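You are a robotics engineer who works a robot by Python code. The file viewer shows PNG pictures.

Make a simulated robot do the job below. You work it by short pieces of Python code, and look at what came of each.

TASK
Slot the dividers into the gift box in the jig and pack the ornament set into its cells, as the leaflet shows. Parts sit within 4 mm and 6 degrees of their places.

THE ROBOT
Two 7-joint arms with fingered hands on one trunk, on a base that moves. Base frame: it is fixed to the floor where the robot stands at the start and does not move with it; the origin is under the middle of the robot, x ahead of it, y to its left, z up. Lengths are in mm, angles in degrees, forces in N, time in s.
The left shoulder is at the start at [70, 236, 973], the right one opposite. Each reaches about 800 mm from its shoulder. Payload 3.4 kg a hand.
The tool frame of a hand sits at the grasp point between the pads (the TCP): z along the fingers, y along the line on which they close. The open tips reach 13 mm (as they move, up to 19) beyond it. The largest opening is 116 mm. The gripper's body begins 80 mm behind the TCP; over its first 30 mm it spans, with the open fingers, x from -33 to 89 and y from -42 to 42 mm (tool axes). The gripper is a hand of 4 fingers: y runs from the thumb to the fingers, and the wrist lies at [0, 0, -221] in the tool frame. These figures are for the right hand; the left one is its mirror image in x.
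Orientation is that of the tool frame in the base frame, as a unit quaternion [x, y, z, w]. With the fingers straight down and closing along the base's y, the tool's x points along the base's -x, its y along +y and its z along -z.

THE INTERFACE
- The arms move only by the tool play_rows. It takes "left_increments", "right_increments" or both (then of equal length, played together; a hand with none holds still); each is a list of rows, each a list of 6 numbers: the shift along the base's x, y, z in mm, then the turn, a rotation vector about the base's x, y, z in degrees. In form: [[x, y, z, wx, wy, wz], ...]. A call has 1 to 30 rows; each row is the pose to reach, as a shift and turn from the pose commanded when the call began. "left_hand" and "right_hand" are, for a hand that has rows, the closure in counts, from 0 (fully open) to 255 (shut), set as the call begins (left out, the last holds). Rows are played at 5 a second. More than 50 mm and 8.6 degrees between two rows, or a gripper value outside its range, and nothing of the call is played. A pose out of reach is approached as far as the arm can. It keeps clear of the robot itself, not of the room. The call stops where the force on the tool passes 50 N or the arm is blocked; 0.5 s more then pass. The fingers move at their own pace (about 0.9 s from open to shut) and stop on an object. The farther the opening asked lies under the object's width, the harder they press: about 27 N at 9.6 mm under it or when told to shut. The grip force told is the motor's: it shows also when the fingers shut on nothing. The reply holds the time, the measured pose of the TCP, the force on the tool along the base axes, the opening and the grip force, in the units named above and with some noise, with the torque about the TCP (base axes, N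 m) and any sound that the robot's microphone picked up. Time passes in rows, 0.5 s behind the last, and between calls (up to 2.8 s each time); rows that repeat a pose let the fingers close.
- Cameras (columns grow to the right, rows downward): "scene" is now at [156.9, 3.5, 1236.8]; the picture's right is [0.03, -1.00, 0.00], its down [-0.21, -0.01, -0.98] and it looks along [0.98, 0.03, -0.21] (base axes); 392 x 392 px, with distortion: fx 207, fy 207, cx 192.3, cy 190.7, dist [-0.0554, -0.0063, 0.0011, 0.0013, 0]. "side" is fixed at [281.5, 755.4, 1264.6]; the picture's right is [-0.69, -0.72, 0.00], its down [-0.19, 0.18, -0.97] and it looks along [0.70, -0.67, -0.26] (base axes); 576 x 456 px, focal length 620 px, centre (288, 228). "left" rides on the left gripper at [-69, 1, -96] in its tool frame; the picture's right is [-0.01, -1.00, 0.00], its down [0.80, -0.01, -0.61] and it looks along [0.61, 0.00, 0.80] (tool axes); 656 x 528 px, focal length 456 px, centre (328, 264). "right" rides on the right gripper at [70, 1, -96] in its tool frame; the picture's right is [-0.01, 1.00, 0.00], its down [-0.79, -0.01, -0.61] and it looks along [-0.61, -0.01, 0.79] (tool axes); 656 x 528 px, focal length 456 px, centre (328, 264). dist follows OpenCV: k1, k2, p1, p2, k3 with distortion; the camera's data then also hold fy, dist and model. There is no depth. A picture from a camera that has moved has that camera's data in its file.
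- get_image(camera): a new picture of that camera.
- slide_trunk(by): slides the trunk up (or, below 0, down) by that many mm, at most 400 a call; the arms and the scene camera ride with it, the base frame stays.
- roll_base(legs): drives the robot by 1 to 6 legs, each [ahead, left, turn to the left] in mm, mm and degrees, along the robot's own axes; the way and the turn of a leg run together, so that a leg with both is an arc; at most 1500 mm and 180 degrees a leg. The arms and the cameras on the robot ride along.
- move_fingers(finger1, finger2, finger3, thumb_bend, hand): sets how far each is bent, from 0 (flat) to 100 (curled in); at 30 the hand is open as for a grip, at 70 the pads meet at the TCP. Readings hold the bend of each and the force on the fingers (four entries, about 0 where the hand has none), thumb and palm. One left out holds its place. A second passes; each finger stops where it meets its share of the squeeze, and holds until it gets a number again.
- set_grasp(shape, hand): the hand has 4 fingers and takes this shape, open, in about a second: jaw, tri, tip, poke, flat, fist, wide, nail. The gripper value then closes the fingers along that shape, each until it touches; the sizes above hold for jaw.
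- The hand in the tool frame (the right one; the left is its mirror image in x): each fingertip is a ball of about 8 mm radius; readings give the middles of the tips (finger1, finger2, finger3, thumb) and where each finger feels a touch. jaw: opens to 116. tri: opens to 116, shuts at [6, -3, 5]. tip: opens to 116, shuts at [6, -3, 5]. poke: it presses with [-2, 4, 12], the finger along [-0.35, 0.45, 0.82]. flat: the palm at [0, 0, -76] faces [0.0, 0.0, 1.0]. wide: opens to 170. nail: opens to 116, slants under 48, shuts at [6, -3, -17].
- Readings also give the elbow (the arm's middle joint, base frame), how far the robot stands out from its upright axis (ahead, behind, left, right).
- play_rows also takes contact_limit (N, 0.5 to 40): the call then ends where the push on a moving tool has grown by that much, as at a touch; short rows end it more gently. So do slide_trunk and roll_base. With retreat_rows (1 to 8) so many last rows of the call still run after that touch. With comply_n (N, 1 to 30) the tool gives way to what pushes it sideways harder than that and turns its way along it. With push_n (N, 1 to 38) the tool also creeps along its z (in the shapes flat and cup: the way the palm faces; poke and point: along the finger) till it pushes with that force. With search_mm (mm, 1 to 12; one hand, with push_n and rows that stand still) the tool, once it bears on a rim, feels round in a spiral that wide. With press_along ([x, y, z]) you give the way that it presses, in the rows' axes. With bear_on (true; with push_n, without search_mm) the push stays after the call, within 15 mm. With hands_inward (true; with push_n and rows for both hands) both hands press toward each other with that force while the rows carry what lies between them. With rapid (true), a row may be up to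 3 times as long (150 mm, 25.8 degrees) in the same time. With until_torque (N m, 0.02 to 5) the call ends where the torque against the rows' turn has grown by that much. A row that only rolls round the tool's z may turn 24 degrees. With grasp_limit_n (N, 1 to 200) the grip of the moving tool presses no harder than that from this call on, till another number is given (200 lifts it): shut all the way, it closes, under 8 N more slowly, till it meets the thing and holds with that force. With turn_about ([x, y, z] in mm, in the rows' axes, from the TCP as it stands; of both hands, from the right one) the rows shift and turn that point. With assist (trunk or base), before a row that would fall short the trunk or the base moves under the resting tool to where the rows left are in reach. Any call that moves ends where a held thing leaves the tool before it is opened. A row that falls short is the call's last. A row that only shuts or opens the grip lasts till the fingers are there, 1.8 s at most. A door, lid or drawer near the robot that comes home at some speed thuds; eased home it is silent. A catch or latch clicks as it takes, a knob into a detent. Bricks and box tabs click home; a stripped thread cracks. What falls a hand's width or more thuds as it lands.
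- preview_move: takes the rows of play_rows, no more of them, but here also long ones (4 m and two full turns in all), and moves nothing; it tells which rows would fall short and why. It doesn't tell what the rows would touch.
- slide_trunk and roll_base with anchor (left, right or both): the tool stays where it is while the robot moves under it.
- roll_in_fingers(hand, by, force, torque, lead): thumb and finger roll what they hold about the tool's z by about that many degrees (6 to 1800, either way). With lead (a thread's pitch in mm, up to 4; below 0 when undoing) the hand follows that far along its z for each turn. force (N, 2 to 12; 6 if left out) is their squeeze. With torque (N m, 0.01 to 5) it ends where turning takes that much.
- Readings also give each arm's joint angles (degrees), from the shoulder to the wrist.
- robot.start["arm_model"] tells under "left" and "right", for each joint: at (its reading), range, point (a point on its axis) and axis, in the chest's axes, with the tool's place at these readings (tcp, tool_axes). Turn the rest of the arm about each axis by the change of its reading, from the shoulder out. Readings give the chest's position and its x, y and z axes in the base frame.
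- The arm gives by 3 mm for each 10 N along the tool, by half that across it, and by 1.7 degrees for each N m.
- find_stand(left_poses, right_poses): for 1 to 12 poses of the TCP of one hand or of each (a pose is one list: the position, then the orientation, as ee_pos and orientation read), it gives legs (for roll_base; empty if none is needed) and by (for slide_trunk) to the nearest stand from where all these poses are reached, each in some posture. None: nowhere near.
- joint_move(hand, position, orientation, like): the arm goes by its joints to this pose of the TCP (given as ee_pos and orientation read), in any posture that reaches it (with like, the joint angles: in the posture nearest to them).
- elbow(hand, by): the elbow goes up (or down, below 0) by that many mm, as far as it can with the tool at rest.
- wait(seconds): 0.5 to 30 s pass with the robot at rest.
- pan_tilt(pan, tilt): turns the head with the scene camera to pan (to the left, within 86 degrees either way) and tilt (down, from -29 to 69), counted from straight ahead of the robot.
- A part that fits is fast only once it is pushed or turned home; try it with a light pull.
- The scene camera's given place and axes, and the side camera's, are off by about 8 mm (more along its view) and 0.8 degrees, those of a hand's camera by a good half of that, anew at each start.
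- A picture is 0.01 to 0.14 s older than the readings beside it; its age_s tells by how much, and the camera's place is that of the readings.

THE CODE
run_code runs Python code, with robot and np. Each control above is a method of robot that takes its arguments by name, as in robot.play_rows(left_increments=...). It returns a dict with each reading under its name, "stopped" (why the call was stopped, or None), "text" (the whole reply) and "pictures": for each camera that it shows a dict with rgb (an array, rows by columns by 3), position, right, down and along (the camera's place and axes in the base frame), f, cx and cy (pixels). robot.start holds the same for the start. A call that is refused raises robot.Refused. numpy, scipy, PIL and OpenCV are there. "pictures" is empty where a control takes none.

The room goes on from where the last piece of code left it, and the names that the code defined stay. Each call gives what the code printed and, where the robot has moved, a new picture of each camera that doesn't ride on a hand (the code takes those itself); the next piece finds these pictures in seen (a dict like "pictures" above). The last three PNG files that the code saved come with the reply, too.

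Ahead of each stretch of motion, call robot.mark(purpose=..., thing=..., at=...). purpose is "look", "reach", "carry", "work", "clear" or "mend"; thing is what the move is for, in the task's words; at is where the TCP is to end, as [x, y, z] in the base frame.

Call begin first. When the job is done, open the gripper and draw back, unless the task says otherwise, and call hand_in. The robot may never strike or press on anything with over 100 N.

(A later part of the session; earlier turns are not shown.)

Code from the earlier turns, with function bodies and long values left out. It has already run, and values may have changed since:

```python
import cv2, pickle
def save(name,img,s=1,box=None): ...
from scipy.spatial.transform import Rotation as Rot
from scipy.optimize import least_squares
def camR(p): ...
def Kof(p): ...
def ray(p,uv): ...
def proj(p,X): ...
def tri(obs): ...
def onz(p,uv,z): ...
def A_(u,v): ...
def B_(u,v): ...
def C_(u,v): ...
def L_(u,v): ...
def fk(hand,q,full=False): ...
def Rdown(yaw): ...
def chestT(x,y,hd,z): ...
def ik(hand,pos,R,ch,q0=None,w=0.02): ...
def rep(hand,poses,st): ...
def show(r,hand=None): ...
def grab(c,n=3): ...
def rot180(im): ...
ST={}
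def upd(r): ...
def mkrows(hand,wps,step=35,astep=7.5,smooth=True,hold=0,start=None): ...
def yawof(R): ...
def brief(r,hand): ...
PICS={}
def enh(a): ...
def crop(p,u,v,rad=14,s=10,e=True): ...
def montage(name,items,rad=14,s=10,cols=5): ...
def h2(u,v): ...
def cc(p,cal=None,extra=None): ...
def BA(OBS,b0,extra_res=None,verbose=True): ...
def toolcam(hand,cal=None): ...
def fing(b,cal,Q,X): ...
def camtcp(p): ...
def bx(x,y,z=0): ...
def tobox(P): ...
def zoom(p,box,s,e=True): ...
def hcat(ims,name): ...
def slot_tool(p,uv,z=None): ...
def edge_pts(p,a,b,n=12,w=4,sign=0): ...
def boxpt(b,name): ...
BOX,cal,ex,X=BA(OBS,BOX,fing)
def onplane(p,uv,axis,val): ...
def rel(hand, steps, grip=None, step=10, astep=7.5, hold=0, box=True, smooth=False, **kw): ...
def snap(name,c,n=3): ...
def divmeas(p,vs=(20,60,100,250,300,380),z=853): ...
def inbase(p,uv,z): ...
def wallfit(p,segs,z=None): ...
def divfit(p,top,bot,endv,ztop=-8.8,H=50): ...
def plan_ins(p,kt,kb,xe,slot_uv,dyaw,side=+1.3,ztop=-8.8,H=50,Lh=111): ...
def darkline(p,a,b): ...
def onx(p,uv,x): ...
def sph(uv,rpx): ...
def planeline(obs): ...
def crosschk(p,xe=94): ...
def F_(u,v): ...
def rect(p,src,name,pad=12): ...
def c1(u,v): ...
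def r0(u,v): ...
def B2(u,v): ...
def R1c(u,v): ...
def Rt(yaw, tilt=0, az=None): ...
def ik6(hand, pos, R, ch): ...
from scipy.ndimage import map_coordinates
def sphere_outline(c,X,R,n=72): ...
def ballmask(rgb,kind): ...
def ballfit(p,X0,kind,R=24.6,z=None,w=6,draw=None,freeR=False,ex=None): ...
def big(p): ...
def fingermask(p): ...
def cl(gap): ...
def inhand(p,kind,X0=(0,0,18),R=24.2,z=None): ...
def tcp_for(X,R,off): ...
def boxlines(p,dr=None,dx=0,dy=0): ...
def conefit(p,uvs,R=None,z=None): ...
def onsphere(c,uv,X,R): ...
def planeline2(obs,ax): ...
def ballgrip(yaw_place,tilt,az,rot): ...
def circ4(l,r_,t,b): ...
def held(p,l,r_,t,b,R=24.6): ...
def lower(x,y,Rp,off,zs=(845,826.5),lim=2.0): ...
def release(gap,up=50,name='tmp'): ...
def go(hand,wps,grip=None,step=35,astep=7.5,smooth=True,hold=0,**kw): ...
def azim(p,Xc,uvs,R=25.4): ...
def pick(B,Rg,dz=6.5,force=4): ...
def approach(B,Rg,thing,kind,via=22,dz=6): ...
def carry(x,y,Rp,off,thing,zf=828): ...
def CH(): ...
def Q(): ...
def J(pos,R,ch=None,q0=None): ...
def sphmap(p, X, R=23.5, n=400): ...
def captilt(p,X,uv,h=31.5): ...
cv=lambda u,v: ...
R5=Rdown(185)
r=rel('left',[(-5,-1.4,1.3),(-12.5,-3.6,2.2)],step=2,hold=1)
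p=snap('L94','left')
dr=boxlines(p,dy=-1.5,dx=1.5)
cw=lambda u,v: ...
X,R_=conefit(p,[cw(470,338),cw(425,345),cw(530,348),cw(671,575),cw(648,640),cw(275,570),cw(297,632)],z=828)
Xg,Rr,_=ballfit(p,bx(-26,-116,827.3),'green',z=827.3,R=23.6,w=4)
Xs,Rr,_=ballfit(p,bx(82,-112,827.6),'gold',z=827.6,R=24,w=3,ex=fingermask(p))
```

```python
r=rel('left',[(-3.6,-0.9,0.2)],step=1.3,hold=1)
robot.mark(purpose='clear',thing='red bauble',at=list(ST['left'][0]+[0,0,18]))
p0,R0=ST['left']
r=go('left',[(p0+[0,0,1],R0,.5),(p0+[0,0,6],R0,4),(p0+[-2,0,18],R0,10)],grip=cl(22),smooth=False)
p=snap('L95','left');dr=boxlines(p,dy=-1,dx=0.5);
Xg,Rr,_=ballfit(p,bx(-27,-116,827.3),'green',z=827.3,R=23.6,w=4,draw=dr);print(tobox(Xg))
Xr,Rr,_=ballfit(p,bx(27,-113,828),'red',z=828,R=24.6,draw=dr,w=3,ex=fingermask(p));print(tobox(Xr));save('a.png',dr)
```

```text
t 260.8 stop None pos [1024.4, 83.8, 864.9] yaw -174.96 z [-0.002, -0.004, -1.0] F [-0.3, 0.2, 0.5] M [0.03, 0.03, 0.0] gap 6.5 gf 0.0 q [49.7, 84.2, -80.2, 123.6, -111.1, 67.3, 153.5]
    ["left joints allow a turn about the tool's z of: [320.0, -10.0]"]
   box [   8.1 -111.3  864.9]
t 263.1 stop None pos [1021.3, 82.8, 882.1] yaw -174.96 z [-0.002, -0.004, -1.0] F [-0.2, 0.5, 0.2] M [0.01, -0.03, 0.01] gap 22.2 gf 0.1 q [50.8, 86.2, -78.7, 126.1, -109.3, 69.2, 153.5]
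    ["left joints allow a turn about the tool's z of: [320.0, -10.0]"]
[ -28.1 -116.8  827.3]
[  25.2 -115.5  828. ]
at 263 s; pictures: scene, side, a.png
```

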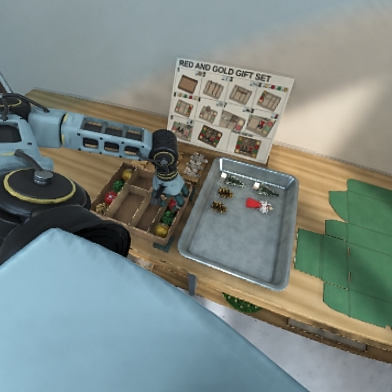

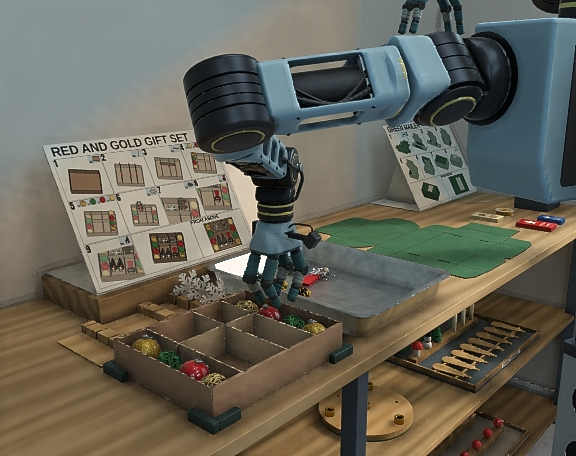

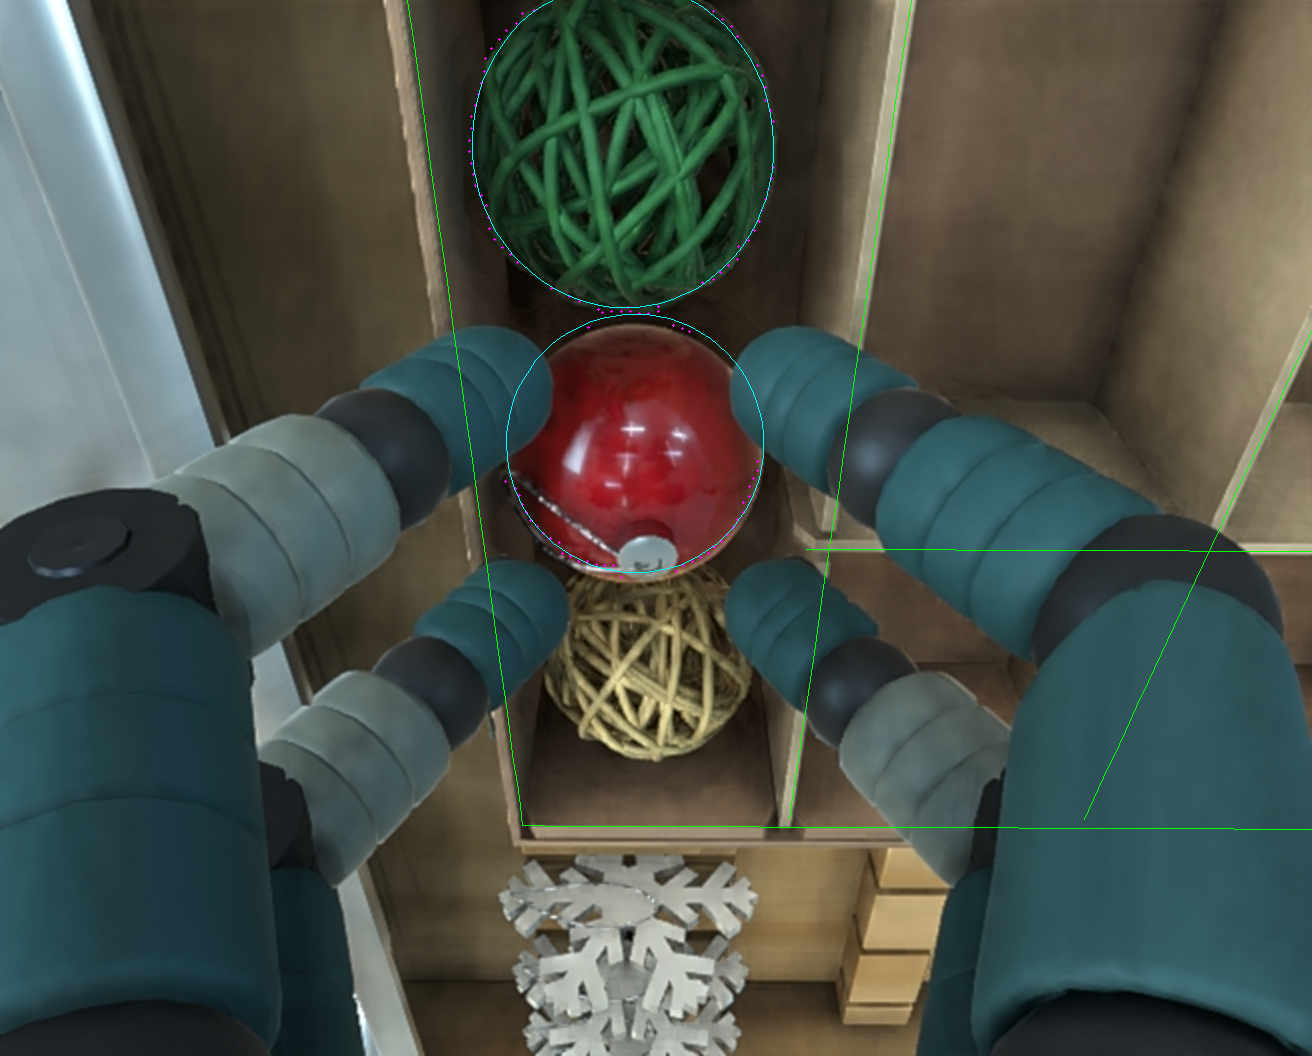

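```python
X,R_=conefit(p,[h2(637,324),h2(555,355),h2(725,358),h2(762,480),h2(735,540),h2(640,583),h2(560,555),h2(510,480)],z=828);print('red',tobox(X),R_,captilt(p,X,(648,556),30.5))
T=bx(-28.6+19,-118.5+30,871)
robot.mark(purpose='mend',thing='green ball',at=list(T+[0,6,-8]))
r=go('left',[(bx(-4,-95,880),R5,12),(T,R5,7)],grip=cl(44),smooth=False)
p=snap('L96','left');dr=boxlines(p,dy=-2,dx=0);print(r['left_fingertips'],'tip',tobox(ST['left'][0]+ST['left'][1].apply([-19,30,4.5])))
Xg,Rr,_=ballfit(p,bx(-28,-116.5,827.3),'green',z=827.3,R=23.6,w=3,draw=dr);print(tobox(Xg));save('a.png',dr)
```

```text
red [  27.6 -115.   828. ] 24.829073710978875 [1.7 4.3]
t 264.4 stop None pos [1004.5, 104.4, 873.3] yaw -174.96 z [-0.002, -0.004, -1.0] F [0.0, -0.9, 1.0] M [-0.01, -0.02, 0.0] gap 42.9 gf 0.1 q [48.3, 90.9, -80.4, 127.7, -110.3, 64.6, 151.6]
    ["left joints allow a turn about the tool's z of: [320.0, -20.0]"]
[[-19.5, 29.8, 4.4], [19.2, 30.4, 5.5], [19.9, -29.7, 4.7], [-18.4, -30.5, 5.1]] tip [ -28.2 -119.2  868.1]
[ -27.7 -116.1  827.3]
at 264 s; pictures: scene, side, a.png
```

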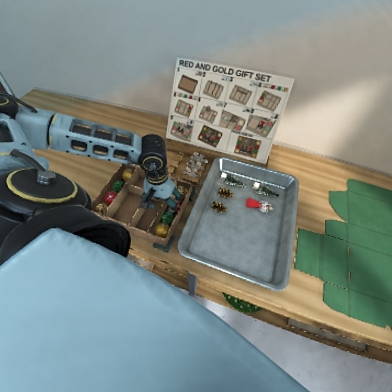

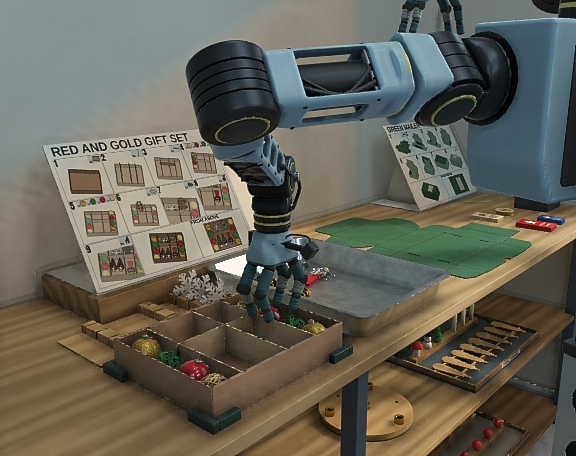

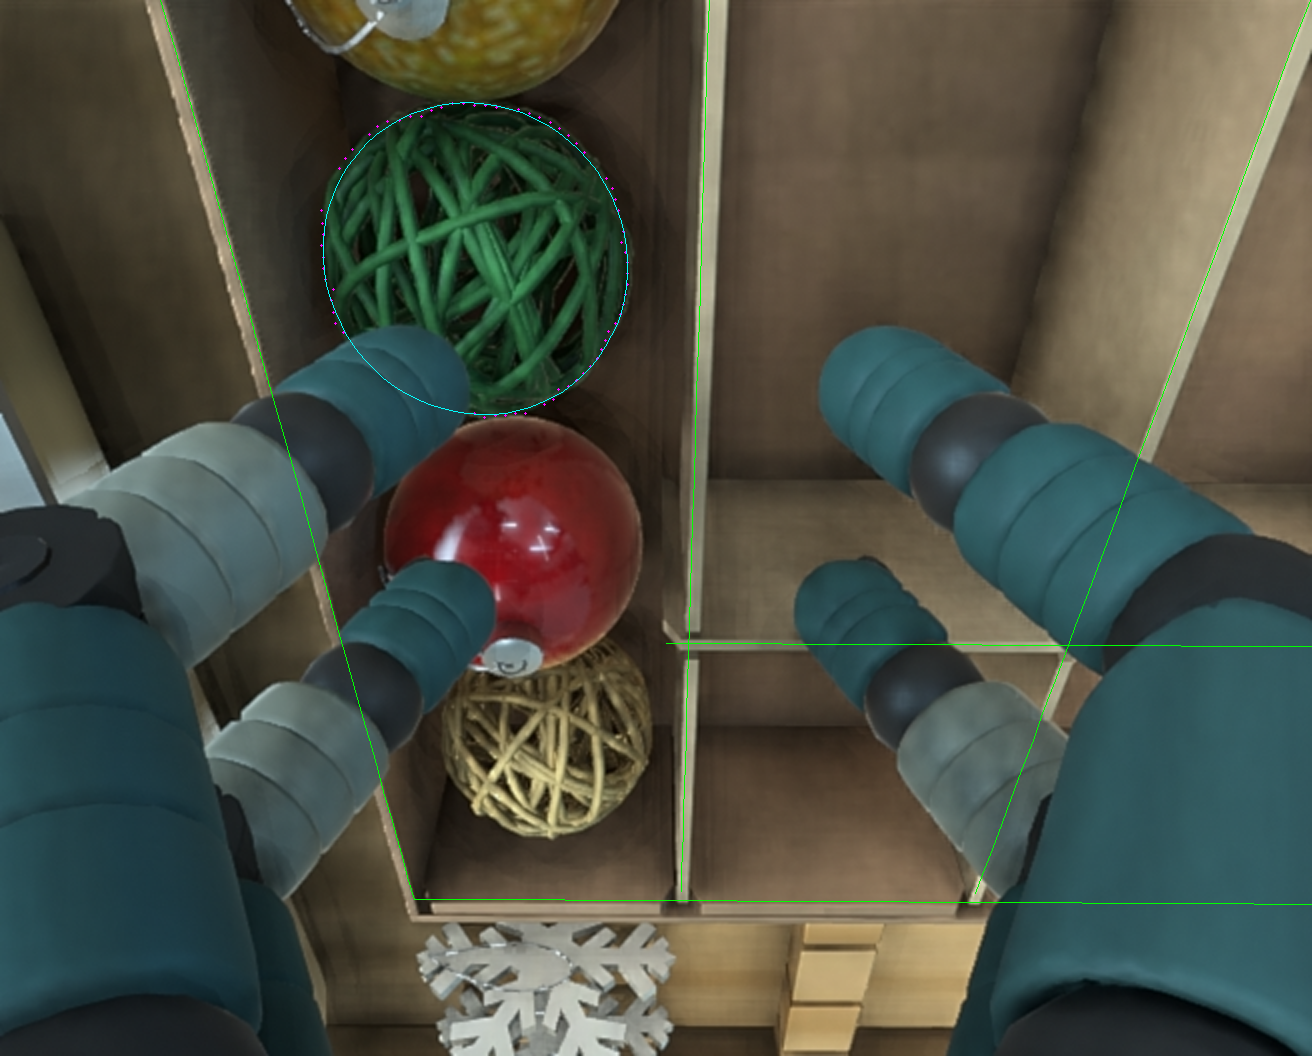

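```python
Xo,Rr,_=ballfit(p,bx(-79,-113,827.9),'gold',z=827.9,R=24.6,w=3);print(tobox(Xo),captilt(p,Xo,(402,-3),30.5))
X,R_=conefit(p,[h2(385,540),h2(641,545),h2(513,417),h2(600,640),h2(430,445),h2(600,450)],z=828);print('red',tobox(X),R_,captilt(p,X,(513,657),30.5))
zoom(p,(120,0,340,110),5).save('a.png')
print(list(PICS.keys()))
```

```text
[ -79.5 -113.1  827.9] [21.6 -4.3]
red [  28.1 -115.4  828. ] 24.761685960714424 [1.4 6.4]
['L1', 'R1', 'S0', 'C0', 'C1', 'L2', 'L3', 'L4', 'S4', 'L5', 'L6', 'S6', 'L7', 'S7', 'L8', 'S8', 'L9', 'L10', 'S10', 'L11', 'L12', 'S12', 'L13', 'S13', 'L14', 'S14', 'L15', 'L16', 'L17', 'S17', 'L18', 'S18', 'L19', 'S19', 'L20', 'S20', 'L21', 'L22', 'L23', 'S23', 'L24', 'S24', 'L25', 'S25', 'L26', 'S26', 'L27', 'S27', 'L28', 'S28', 'L29', 'S29', 'R1b', 'R0', 'S30', 'L30', 'L31', 'C31', 'L32', 'L33', 'S33', 'L34', 'L35', 'S35', 'L36', 'L37', 'L38', 'S38', 'L39', 'S39', 'L40', 'S40', 'L41', 'S41', 'L42', 'L43', 'L44', 'L45', 'L46', 'tmp', 'L47', 'L48', 'L49', 'L50', 'L51', 'L52', 'L53', 'S53', 'app', 'L55', 'hov', 'L57', 'L58', 'L60', 'L62', 'L63', 'L64', 'L65', 'L66', 'L67', 'L68', 'L69', 'L70', 'L71', 'L72', 'L73', 'L74', 'L75', 'L76', 'L77', 'L78', 'L79', 'L80', 'L81', 'L82', 'L83', 'L84', 'L85', 'ratapp', 'L86', 'flk1', 'L87', 'L88', 'L89', 'S89', 'C89', 'L90', 'S90', 'S91', 'C91', 'L92', 'L93', 'L94', 'L95', 'L96']
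at 264 s; pictures: a.png
```

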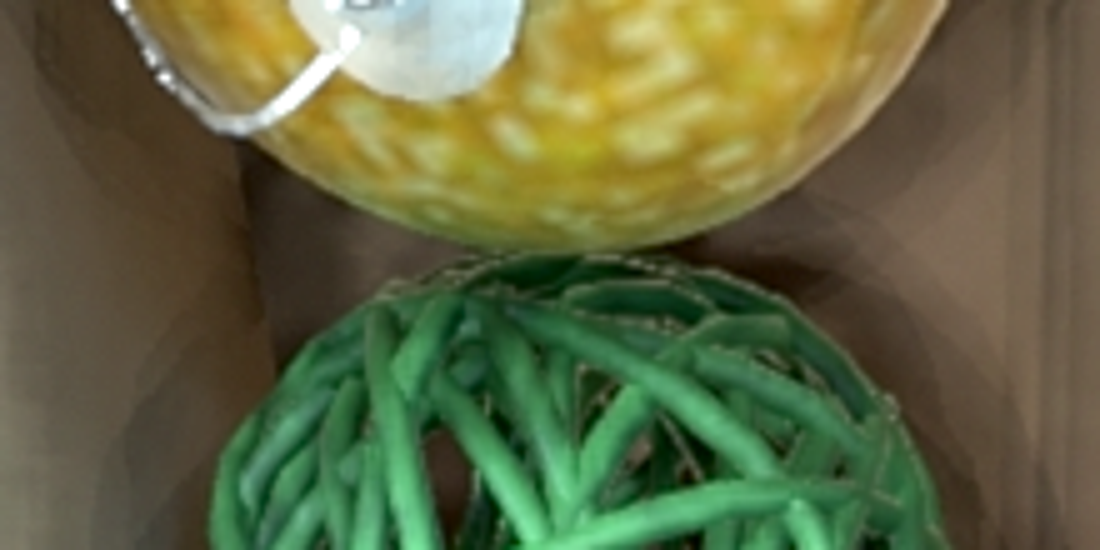

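```python
def edgefit(p,X0,z,R=24.6,w=3,skip=None,draw=None,s=6,org=(0,0)):
    # outline by the strongest colour edge, outermost; returns centre and radius
    c=cc(p);X=np.array(X0,float);f=cv2.GaussianBlur(p['rgb'].astype(np.float32),(0,0),.6);ex=fingermask(p);Rr=R;o=np.array(c['position'])
    for ww in (w,2,1.5):
        O=sphere_outline(c,X,Rr,120);ctr=proj(c,X);E=[];W=[]
        for q in O:
            n=(q-ctr)/np.linalg.norm(q-ctr);ts=np.arange(-ww,ww+.01,.2);pp=q+ts[:,None]*n
            if pp.min()<1 or pp[:,0].max()>654 or pp[:,1].max()>526 or ex[int(q[1]),int(q[0])]:continue
            if skip and skip(q):continue
            v=map_coordinates(f[...,0],[pp[:,1],pp[:,0]],order=1);g=-np.gradient(v);i=np.argmax(g);E.append(pp[i]);W.append(g[i])
        E=np.array(E);W=np.array(W);E=E[W>np.percentile(W,20)];D=np.array([ray(c,q)[1] for q in E])
        sol=least_squares(lambda v:np.r_[np.linalg.norm(np.cross(np.array([v[0],v[1],z])-o,D),axis=1)-v[2],.5*(v[2]-R)],[X[0],X[1],Rr],loss='cauchy',f_scale=.25);X=np.array([*sol.x[:2],z]);Rr=sol.x[2]
    return X,Rr,E
def showball(p,X,Rr,E,h=30.6,s=6,half=85):
    c=cc(p);q=proj(c,X);x0=int(np.clip(q[0]-half,0,656-2*half));y0=int(np.clip(q[1]-half,0,528-2*half));im=np.array(zoom(p,(x0,y0,x0+2*half,y0+2*half),s,False)).copy()
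    T=lambda P:np.int32((np.array(P)-[x0,y0]+.5)*s)
    for e in E:cv2.circle(im,tuple(map(int,T(e))),1,(0,255,255),-1)
    a=np.linspace(0,2*np.pi,40)
    cv2.polylines(im,[T(proj(c,X+np.c_[5*np.cos(a),5*np.sin(a),np.full(40,h)]))],True,(0,255,0),1)
    return im,(x0,y0)
ims=[]
for nm,g in [('L95',(27.6,-115)),('L96',(28,-115.4))]:
    pp=PICS[nm];X,Rr,E=edgefit(pp,bx(*g,828),828);im,o=showball(pp,X,Rr,E,s=4);ims.append(im);print(nm,tobox(X),Rr,o)
save('a.png',np.hstack(ims))
```

```text
L95 [  27.5 -115.6  828. ] 24.7822773576866 (231, 142)
L96 [  28.1 -115.5  828. ] 24.95490846635007 (172, 186)
at 264 s; pictures: a.png
```

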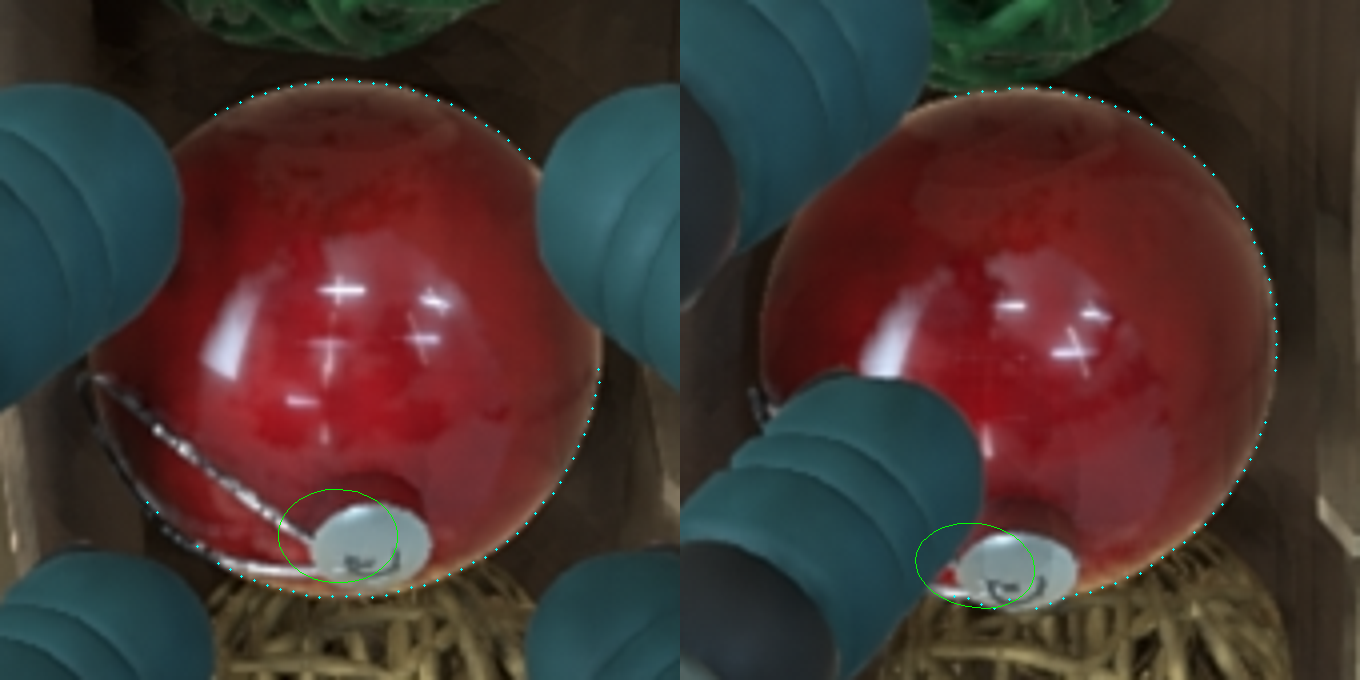

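```python
r=rel('left',[(0,1.2,-5),(0,1.2,-11.5)],step=1.8,contact_limit=1.5)
print(r['left_finger forces'],'tip',tobox(ST['left'][0]+ST['left'][1].apply([-19,30,4.5])))
r=rel('left',[(0,0,0)]*1,hold=3,push_n=1.5)
print(r['left_finger forces'],r.get('left_mean force'),'tip',tobox(ST['left'][0]+ST['left'][1].apply([-19,30,4.5])))
p=snap('L97','left');dr=boxlines(p,dy=-1.5,dx=0.3)
Xg,Rr,_=ballfit(p,bx(-28,-116,827.3),'green',z=827.3,R=23.6,w=3,draw=dr);print(tobox(Xg));save('a.png',dr)
```

```text
t 266.5 stop stopped in row 7 (left hand): the force on the tool changed by as much as was asked; the commanded pose now lies on the row's line, as far along as the tool got pos [1004.6, 107.0, 863.3] yaw -174.96 z [0.004, -0.002, -1.0] F [-0.3, 0.2, 1.3] M [-0.05, 0.02, -0.04] gap 42.9 gf 0.1 q [47.3, 90.4, -81.0, 126.8, -111.9, 63.2, 151.9]
    ["left joints allow a turn about the tool's z of: [320.0, -20.0]", "stopped in row 7 (left hand): the force on the tool changed by as much as was asked; the commanded pose now lies on the row's line, as far along as the tool got"]
   box [ -9.5 -86.5 863.3]
[1.2, 0.1, 0.0, 0.0, 0.0, 0.0] tip [ -28.5 -116.5  858.8]
t 267.6 stop None pos [1004.6, 107.1, 863.0] yaw -174.96 z [0.004, 0.0, -1.0] F [0.0, 0.5, 0.4] M [0.01, 0.02, 0.0] gap 43.3 gf 0.0 q [47.2, 90.3, -81.1, 126.7, -112.0, 63.2, 152.0]
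    ["left joints allow a turn about the tool's z of: [320.0, -20.0]"]
   box [ -9.5 -86.4 863. ]
[0.0, 0.0, 0.0, 0.1, 0.0, 0.0] [0.13, 0.08, 0.97] tip [ -28.5 -116.4  858.4]
[ -27.8 -116.5  827.3]
at 268 s; pictures: scene, side, a.png
```

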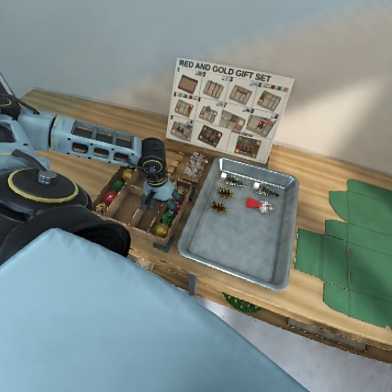

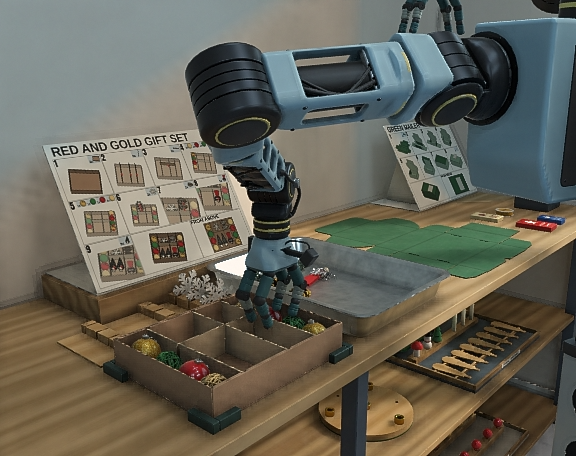

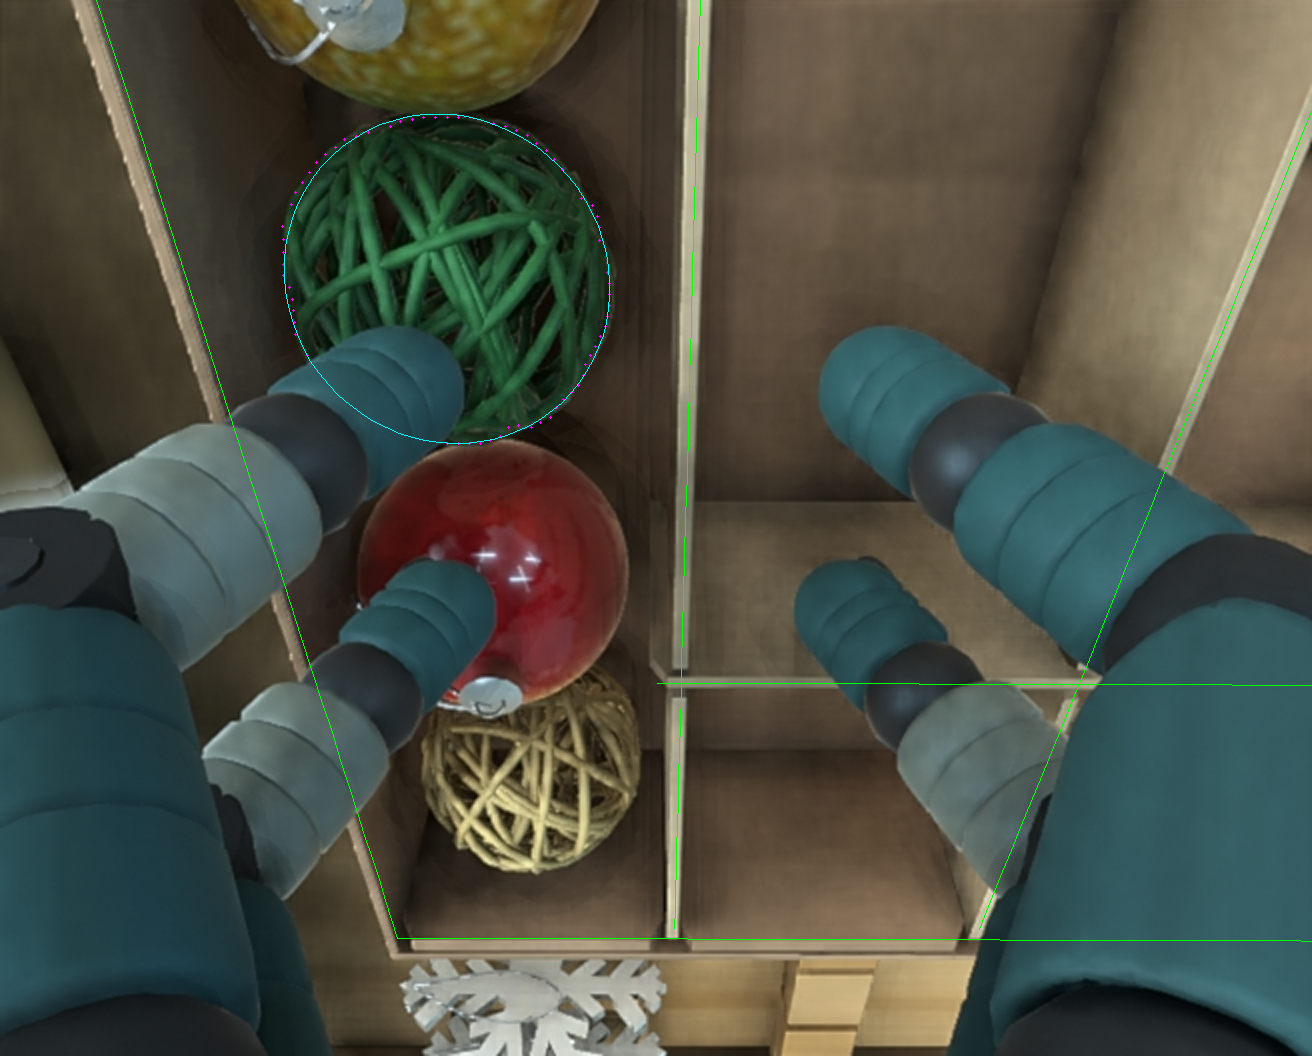

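```python
Rb=Rot.from_euler('z',BOX[2],degrees=True)
def rows_box(L): return [[*map(float,Rb.apply(list(s[:3]))),*(map(float,Rb.apply(list(s[3:6]))) if len(s)>3 else [0,0,0])] for s in L]
L=[(0,0,0)]*3+[(1.6*s,6.2*s,0) for s in np.linspace(0,1,7)[1:]]+[(1.6,6.2,0)]*2
r=upd(robot.play_rows(left_increments=rows_box(L),push_n=2));brief(r,'left')
print(r['left_finger forces'],r.get('left_mean force'),'tip',tobox(ST['left'][0]+ST['left'][1].apply([-19,30,4.5])))
p=snap('L98','left');dr=boxlines(p,dy=-1.5,dx=0.3)
Xg,Rr,_=ballfit(p,bx(-27,-114,827.3),'green',z=827.3,R=23.6,w=3,draw=dr);print(tobox(Xg));save('a.png',dr)
```

```text
t 270.1 stop None pos [1006.3, 113.1, 863.2] yaw -174.96 z [0.002, -0.004, -1.0] F [-0.3, -0.3, 2.8] M [-0.09, 0.05, 0.01] gap 43.1 gf 0.0 q [47.1, 91.3, -81.0, 126.3, -111.1, 62.5, 150.5]
    ["left joints allow a turn about the tool's z of: [320.0, -20.0]"]
[2.9, 0.0, 0.0, 0.0, 0.0, 0.0] [0.01, -0.31, 2.81] tip [ -26.3 -110.5  858.8]
[ -26.5 -113.6  827.3]
at 270 s; pictures: scene, side, a.png
```

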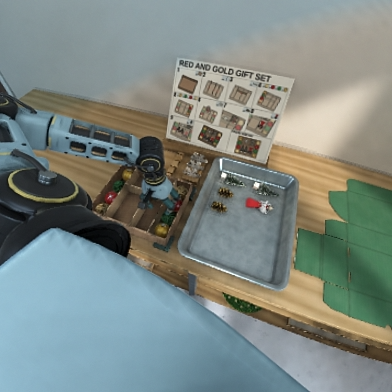

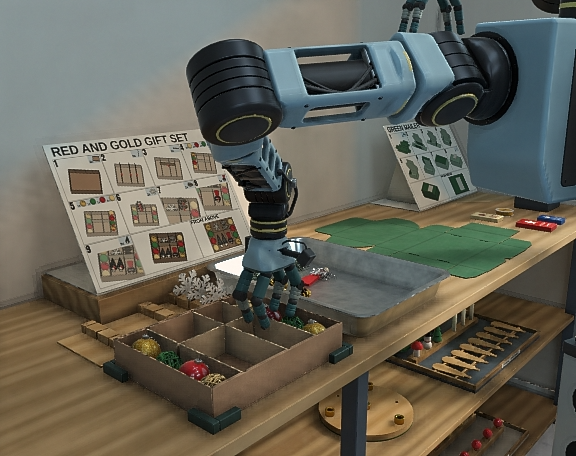

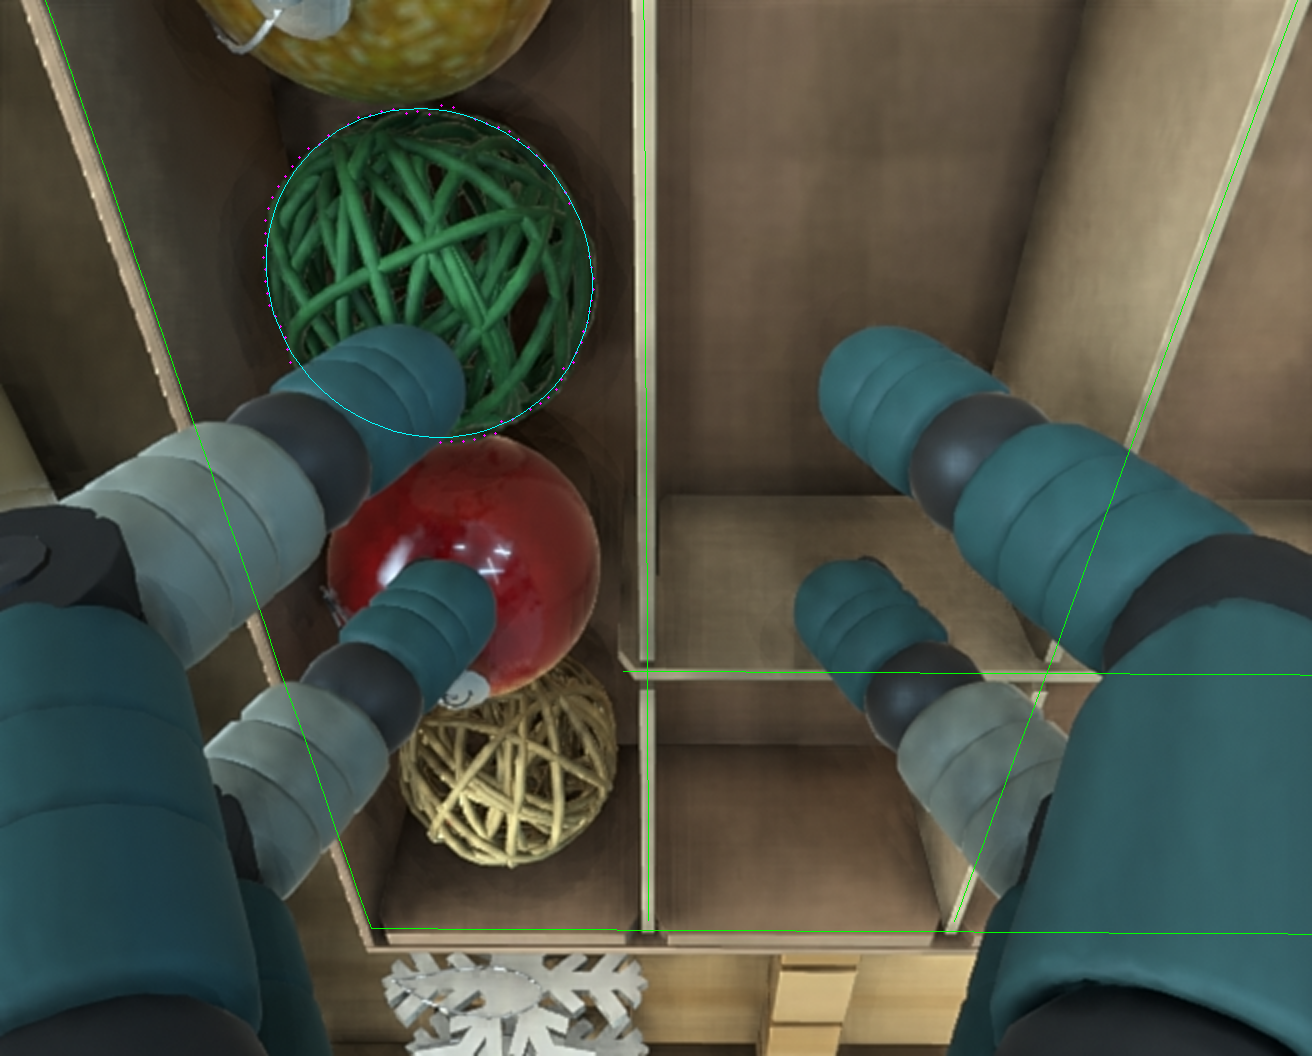

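```python
robot.mark(purpose='clear',thing='green ball',at=list(ST['left'][0]+[0,0,14]))
r=upd(robot.play_rows(left_increments=rows_box([(0,0,.5),(0,0,1),(0,0,1.6),(0,0,2.4),(0,0,5),(0,0,12)])))
Rq=Rt(185,5,185)
T=tcp_for(bx(-67.5,-115,866),Rq,[-19,0,4.5])
robot.mark(purpose='mend',thing='gold bauble',at=list(T-[0,0,8]))
p0=ST['left'][0]
r=go('left',[(p0*.6+T*.4+[0,0,8],Rt(185,2,185),16),(T+[2,1,6],Rq,16),(T,Rq,6)],grip=cl(20),smooth=False)
p=snap('L99','left');dr=boxlines(p,dy=-1.5,dx=0.3)
Xg,Rr,_=ballfit(p,bx(-27,-114,827.3),'green',z=827.3,R=23.6,w=3,draw=dr);print(tobox(Xg))
Xo,Rr,E=edgefit(p,bx(-79.5,-113,827.9),827.9,skip=lambda q:q[1]<60);print(tobox(Xo),Rr)
cv2.polylines(dr,[np.int32(sphere_outline(cc(p),Xo,Rr)*2+1)],True,(0,255,255),1);save('a.png',dr)
print('tips',tobox(ST['left'][0]+ST['left'][1].apply([-19,0,4.5])))
```

```text
t 273.3 stop None pos [968.8, 74.7, 871.7] yaw -175.42 z [0.084, 0.011, -0.996] F [-0.4, 0.5, 0.1] M [0.01, 0.02, -0.03] gap 20.8 gf 0.0 q [44.4, 91.2, -82.2, 139.0, -125.2, 64.5, 166.6]
    ["left joints allow a turn about the tool's z of: [330.0, 0.0]"]
[ -27.6 -115.9  827.3]
[ -79.2 -114.2  827.9] 24.69132337253401
tips [ -67.  -115.5  865.6]
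at 273 s; pictures: scene, side, a.png
```

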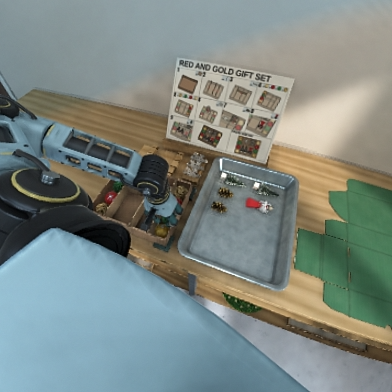

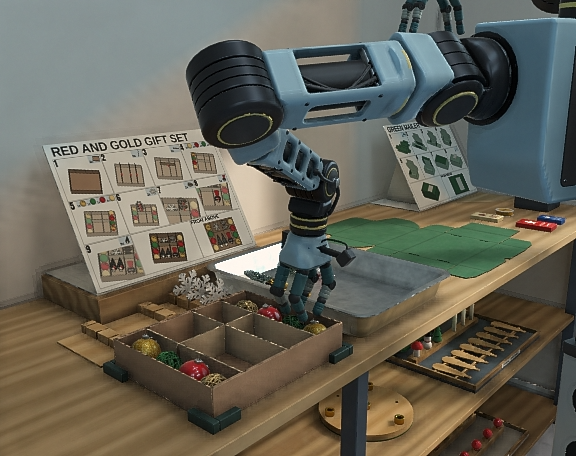

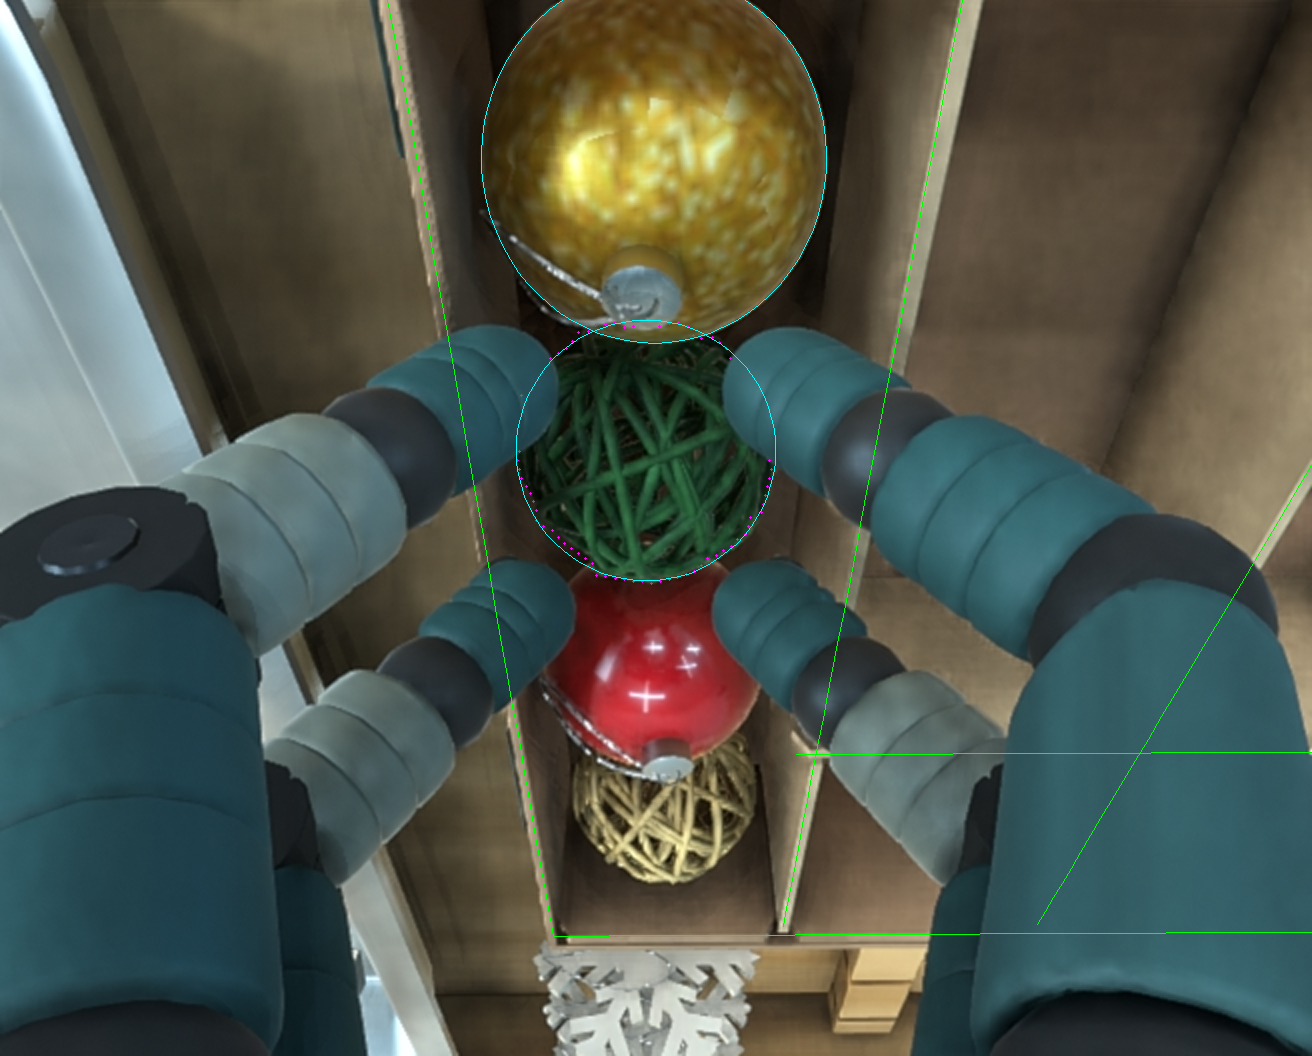

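```python
print('gold tilt',captilt(p,Xo,(641,293),30.6))
Xc,e=tri([(cc(p),h2(641,293)),(cc(PICS['L97']),h2(355,8))]);print(tobox(Xc),e)
for nm,uv,z in [('div',(955,100),852.7),('div far',(783,925),852.7),('wall in',(408,100),855),('wall far',(557,930),855),('cross',(850,755),852.7)]:print(nm,tobox(onz(cc(p),h2(*uv),z)))
ims=[sphmap(PICS[n],bx(*g,827.3)) for n,g in [('L96',(-27.7,-116.1)),('L98',(-26.5,-113.6)),('L99',(-27.6,-115.9))]]
save('a.png',np.clip(np.hstack(ims)*1.9,0,255).astype(np.uint8))
zoom(p,(240,140,410,310),6).save('b.png')
```

```text
gold tilt [ 7.5 -3.1]
[ -67.8 -117.3  846. ] [np.float64(1.5663350625492578), np.float64(1.5663350625491226)]
div [-96.  -80.1 852.7]
div far [107.9 -81.4 852.7]
wall in [ -96.9 -141.3  855. ]
wall far [ 105.  -140.2  855. ]
cross [ 31.4 -74.4 852.7]
at 273 s; pictures: a.png, b.png
```

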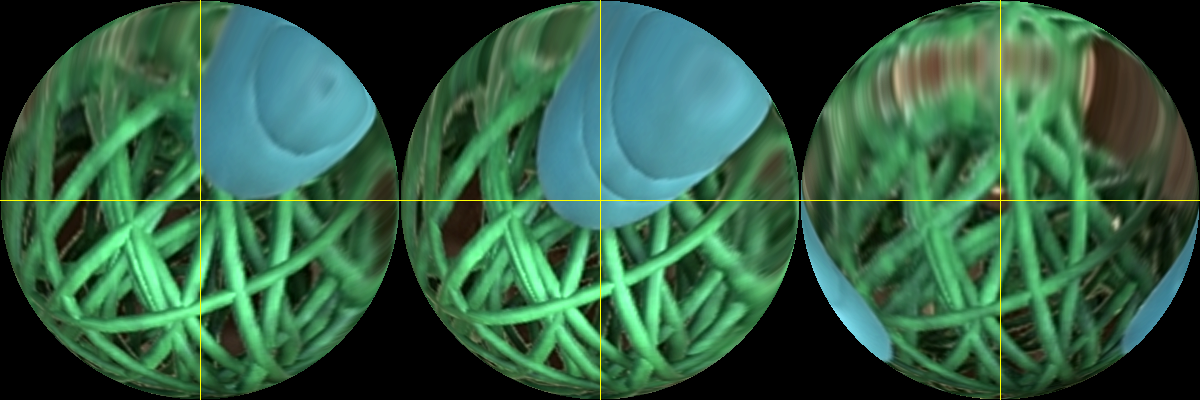

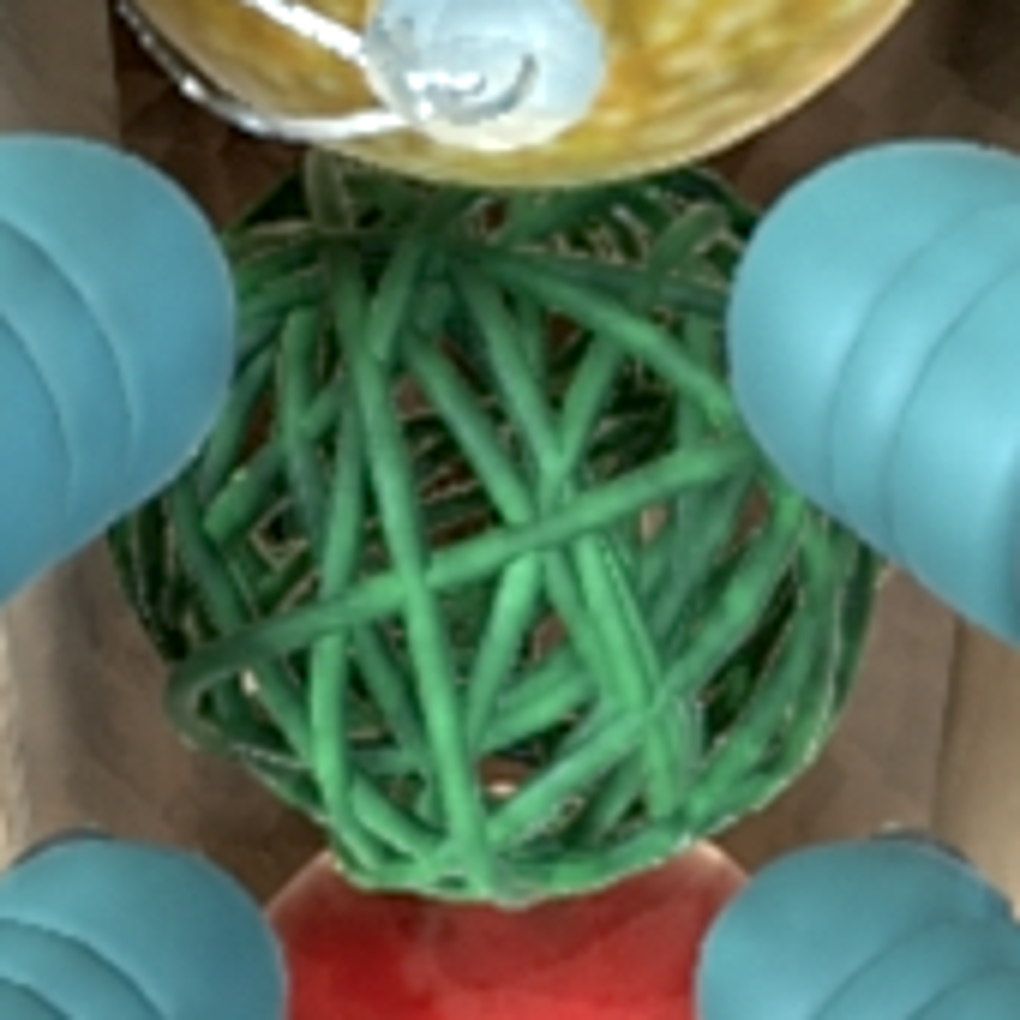

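```python
for n,uv in [('L96',(403,-10)),('L97',(355,5)),('L98',(300,-8)),('L99',(641,293))]:
    pp=PICS[n];print(n,tobox(onz(cc(pp),h2(*uv),858)),tobox(np.array(cc(pp)['position'])))
ims=[]
for n in ['L97','L99']:
    pp=PICS[n];X,Rr,E=edgefit(pp,bx(-79.5,-113.5,827.9),827.9);im,o=showball(pp,X,Rr,E,s=3,half=110);ims.append(im);print(n,tobox(X),Rr,o)
save('a.png',np.hstack(ims))
```

```text
L96 [ -69.1 -114.6  858. ] [-81.2 -87.2 969.2]
L97 [ -68.7 -115.1  858. ] [-81.7 -85.7 958.9]
L98 [ -67.8 -114.7  858. ] [-79.9 -79.7 959.7]
L99 [ -75.1 -115.8  858. ] [-128.5 -114.1  961.8]
L97 [ -78.7 -113.8  827.9] 24.747415694024465 (98, 0)
L99 [ -79.2 -114.2  827.9] 24.708402025061613 (216, 0)
at 273 s; pictures: a.png
```

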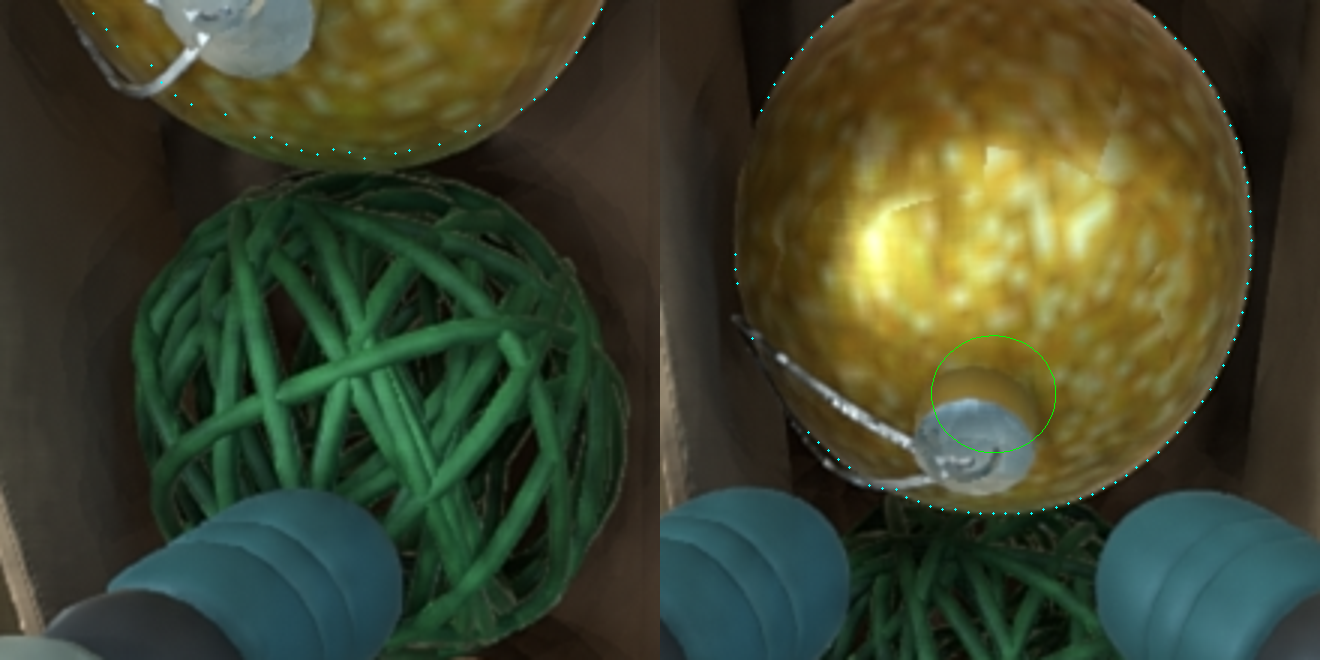

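```python
r=rel('left',[(-6.5,-0.3,-1.5),(-7,-0.3,-6.2)],step=3,contact_limit=2)
r=rel('left',[(0,0,0)],grip=cl(5),grasp_limit_n=1.2,hold=2)
print(r['left_fingertips'],r['left_finger forces'],r['left_mean force'],'tips',tobox(ST['left'][0]+ST['left'][1].apply([-19,0,4.5])))
p=snap('L100','left');dr=boxlines(p,dy=-1.2,dx=.3);save('a.png',dr[:800,300:1000],1.4)
```

```text
t 274.6 stop None pos [960.5, 75.3, 865.0] yaw -175.42 z [0.084, 0.011, -0.996] F [0.4, -0.8, -0.8] M [0.01, 0.0, 0.0] gap 21.6 gf 0.1 q [43.1, 91.3, -83.2, 139.7, -127.5, 63.7, 168.1]
    ["left joints allow a turn about the tool's z of: [340.0, 0.0]"]
   box [ -56.3 -114.2  865. ]
t 276.6 stop None pos [960.5, 75.4, 864.8] yaw -175.42 z [0.084, 0.011, -0.996] F [-0.8, 0.3, -0.3] M [0.01, 0.02, -0.01] gap 5.2 gf 0.1 q [43.1, 91.3, -83.2, 139.6, -127.5, 63.6, 168.1]
    ["left joints allow a turn about the tool's z of: [340.0, 0.0]"]
   box [ -56.2 -114.1  864.8]
[[-19.1, 10.2, 5.2], [19.2, 9.1, 3.5], [19.0, -10.2, 4.4], [-19.0, -9.7, 3.3]] [0.0, 0.0, 0.0, 0.0, 0.0, 0.1] [0.08, -0.07, 0.16] tips [ -74.8 -113.9  858.7]
at 277 s; pictures: scene, side, a.png
```

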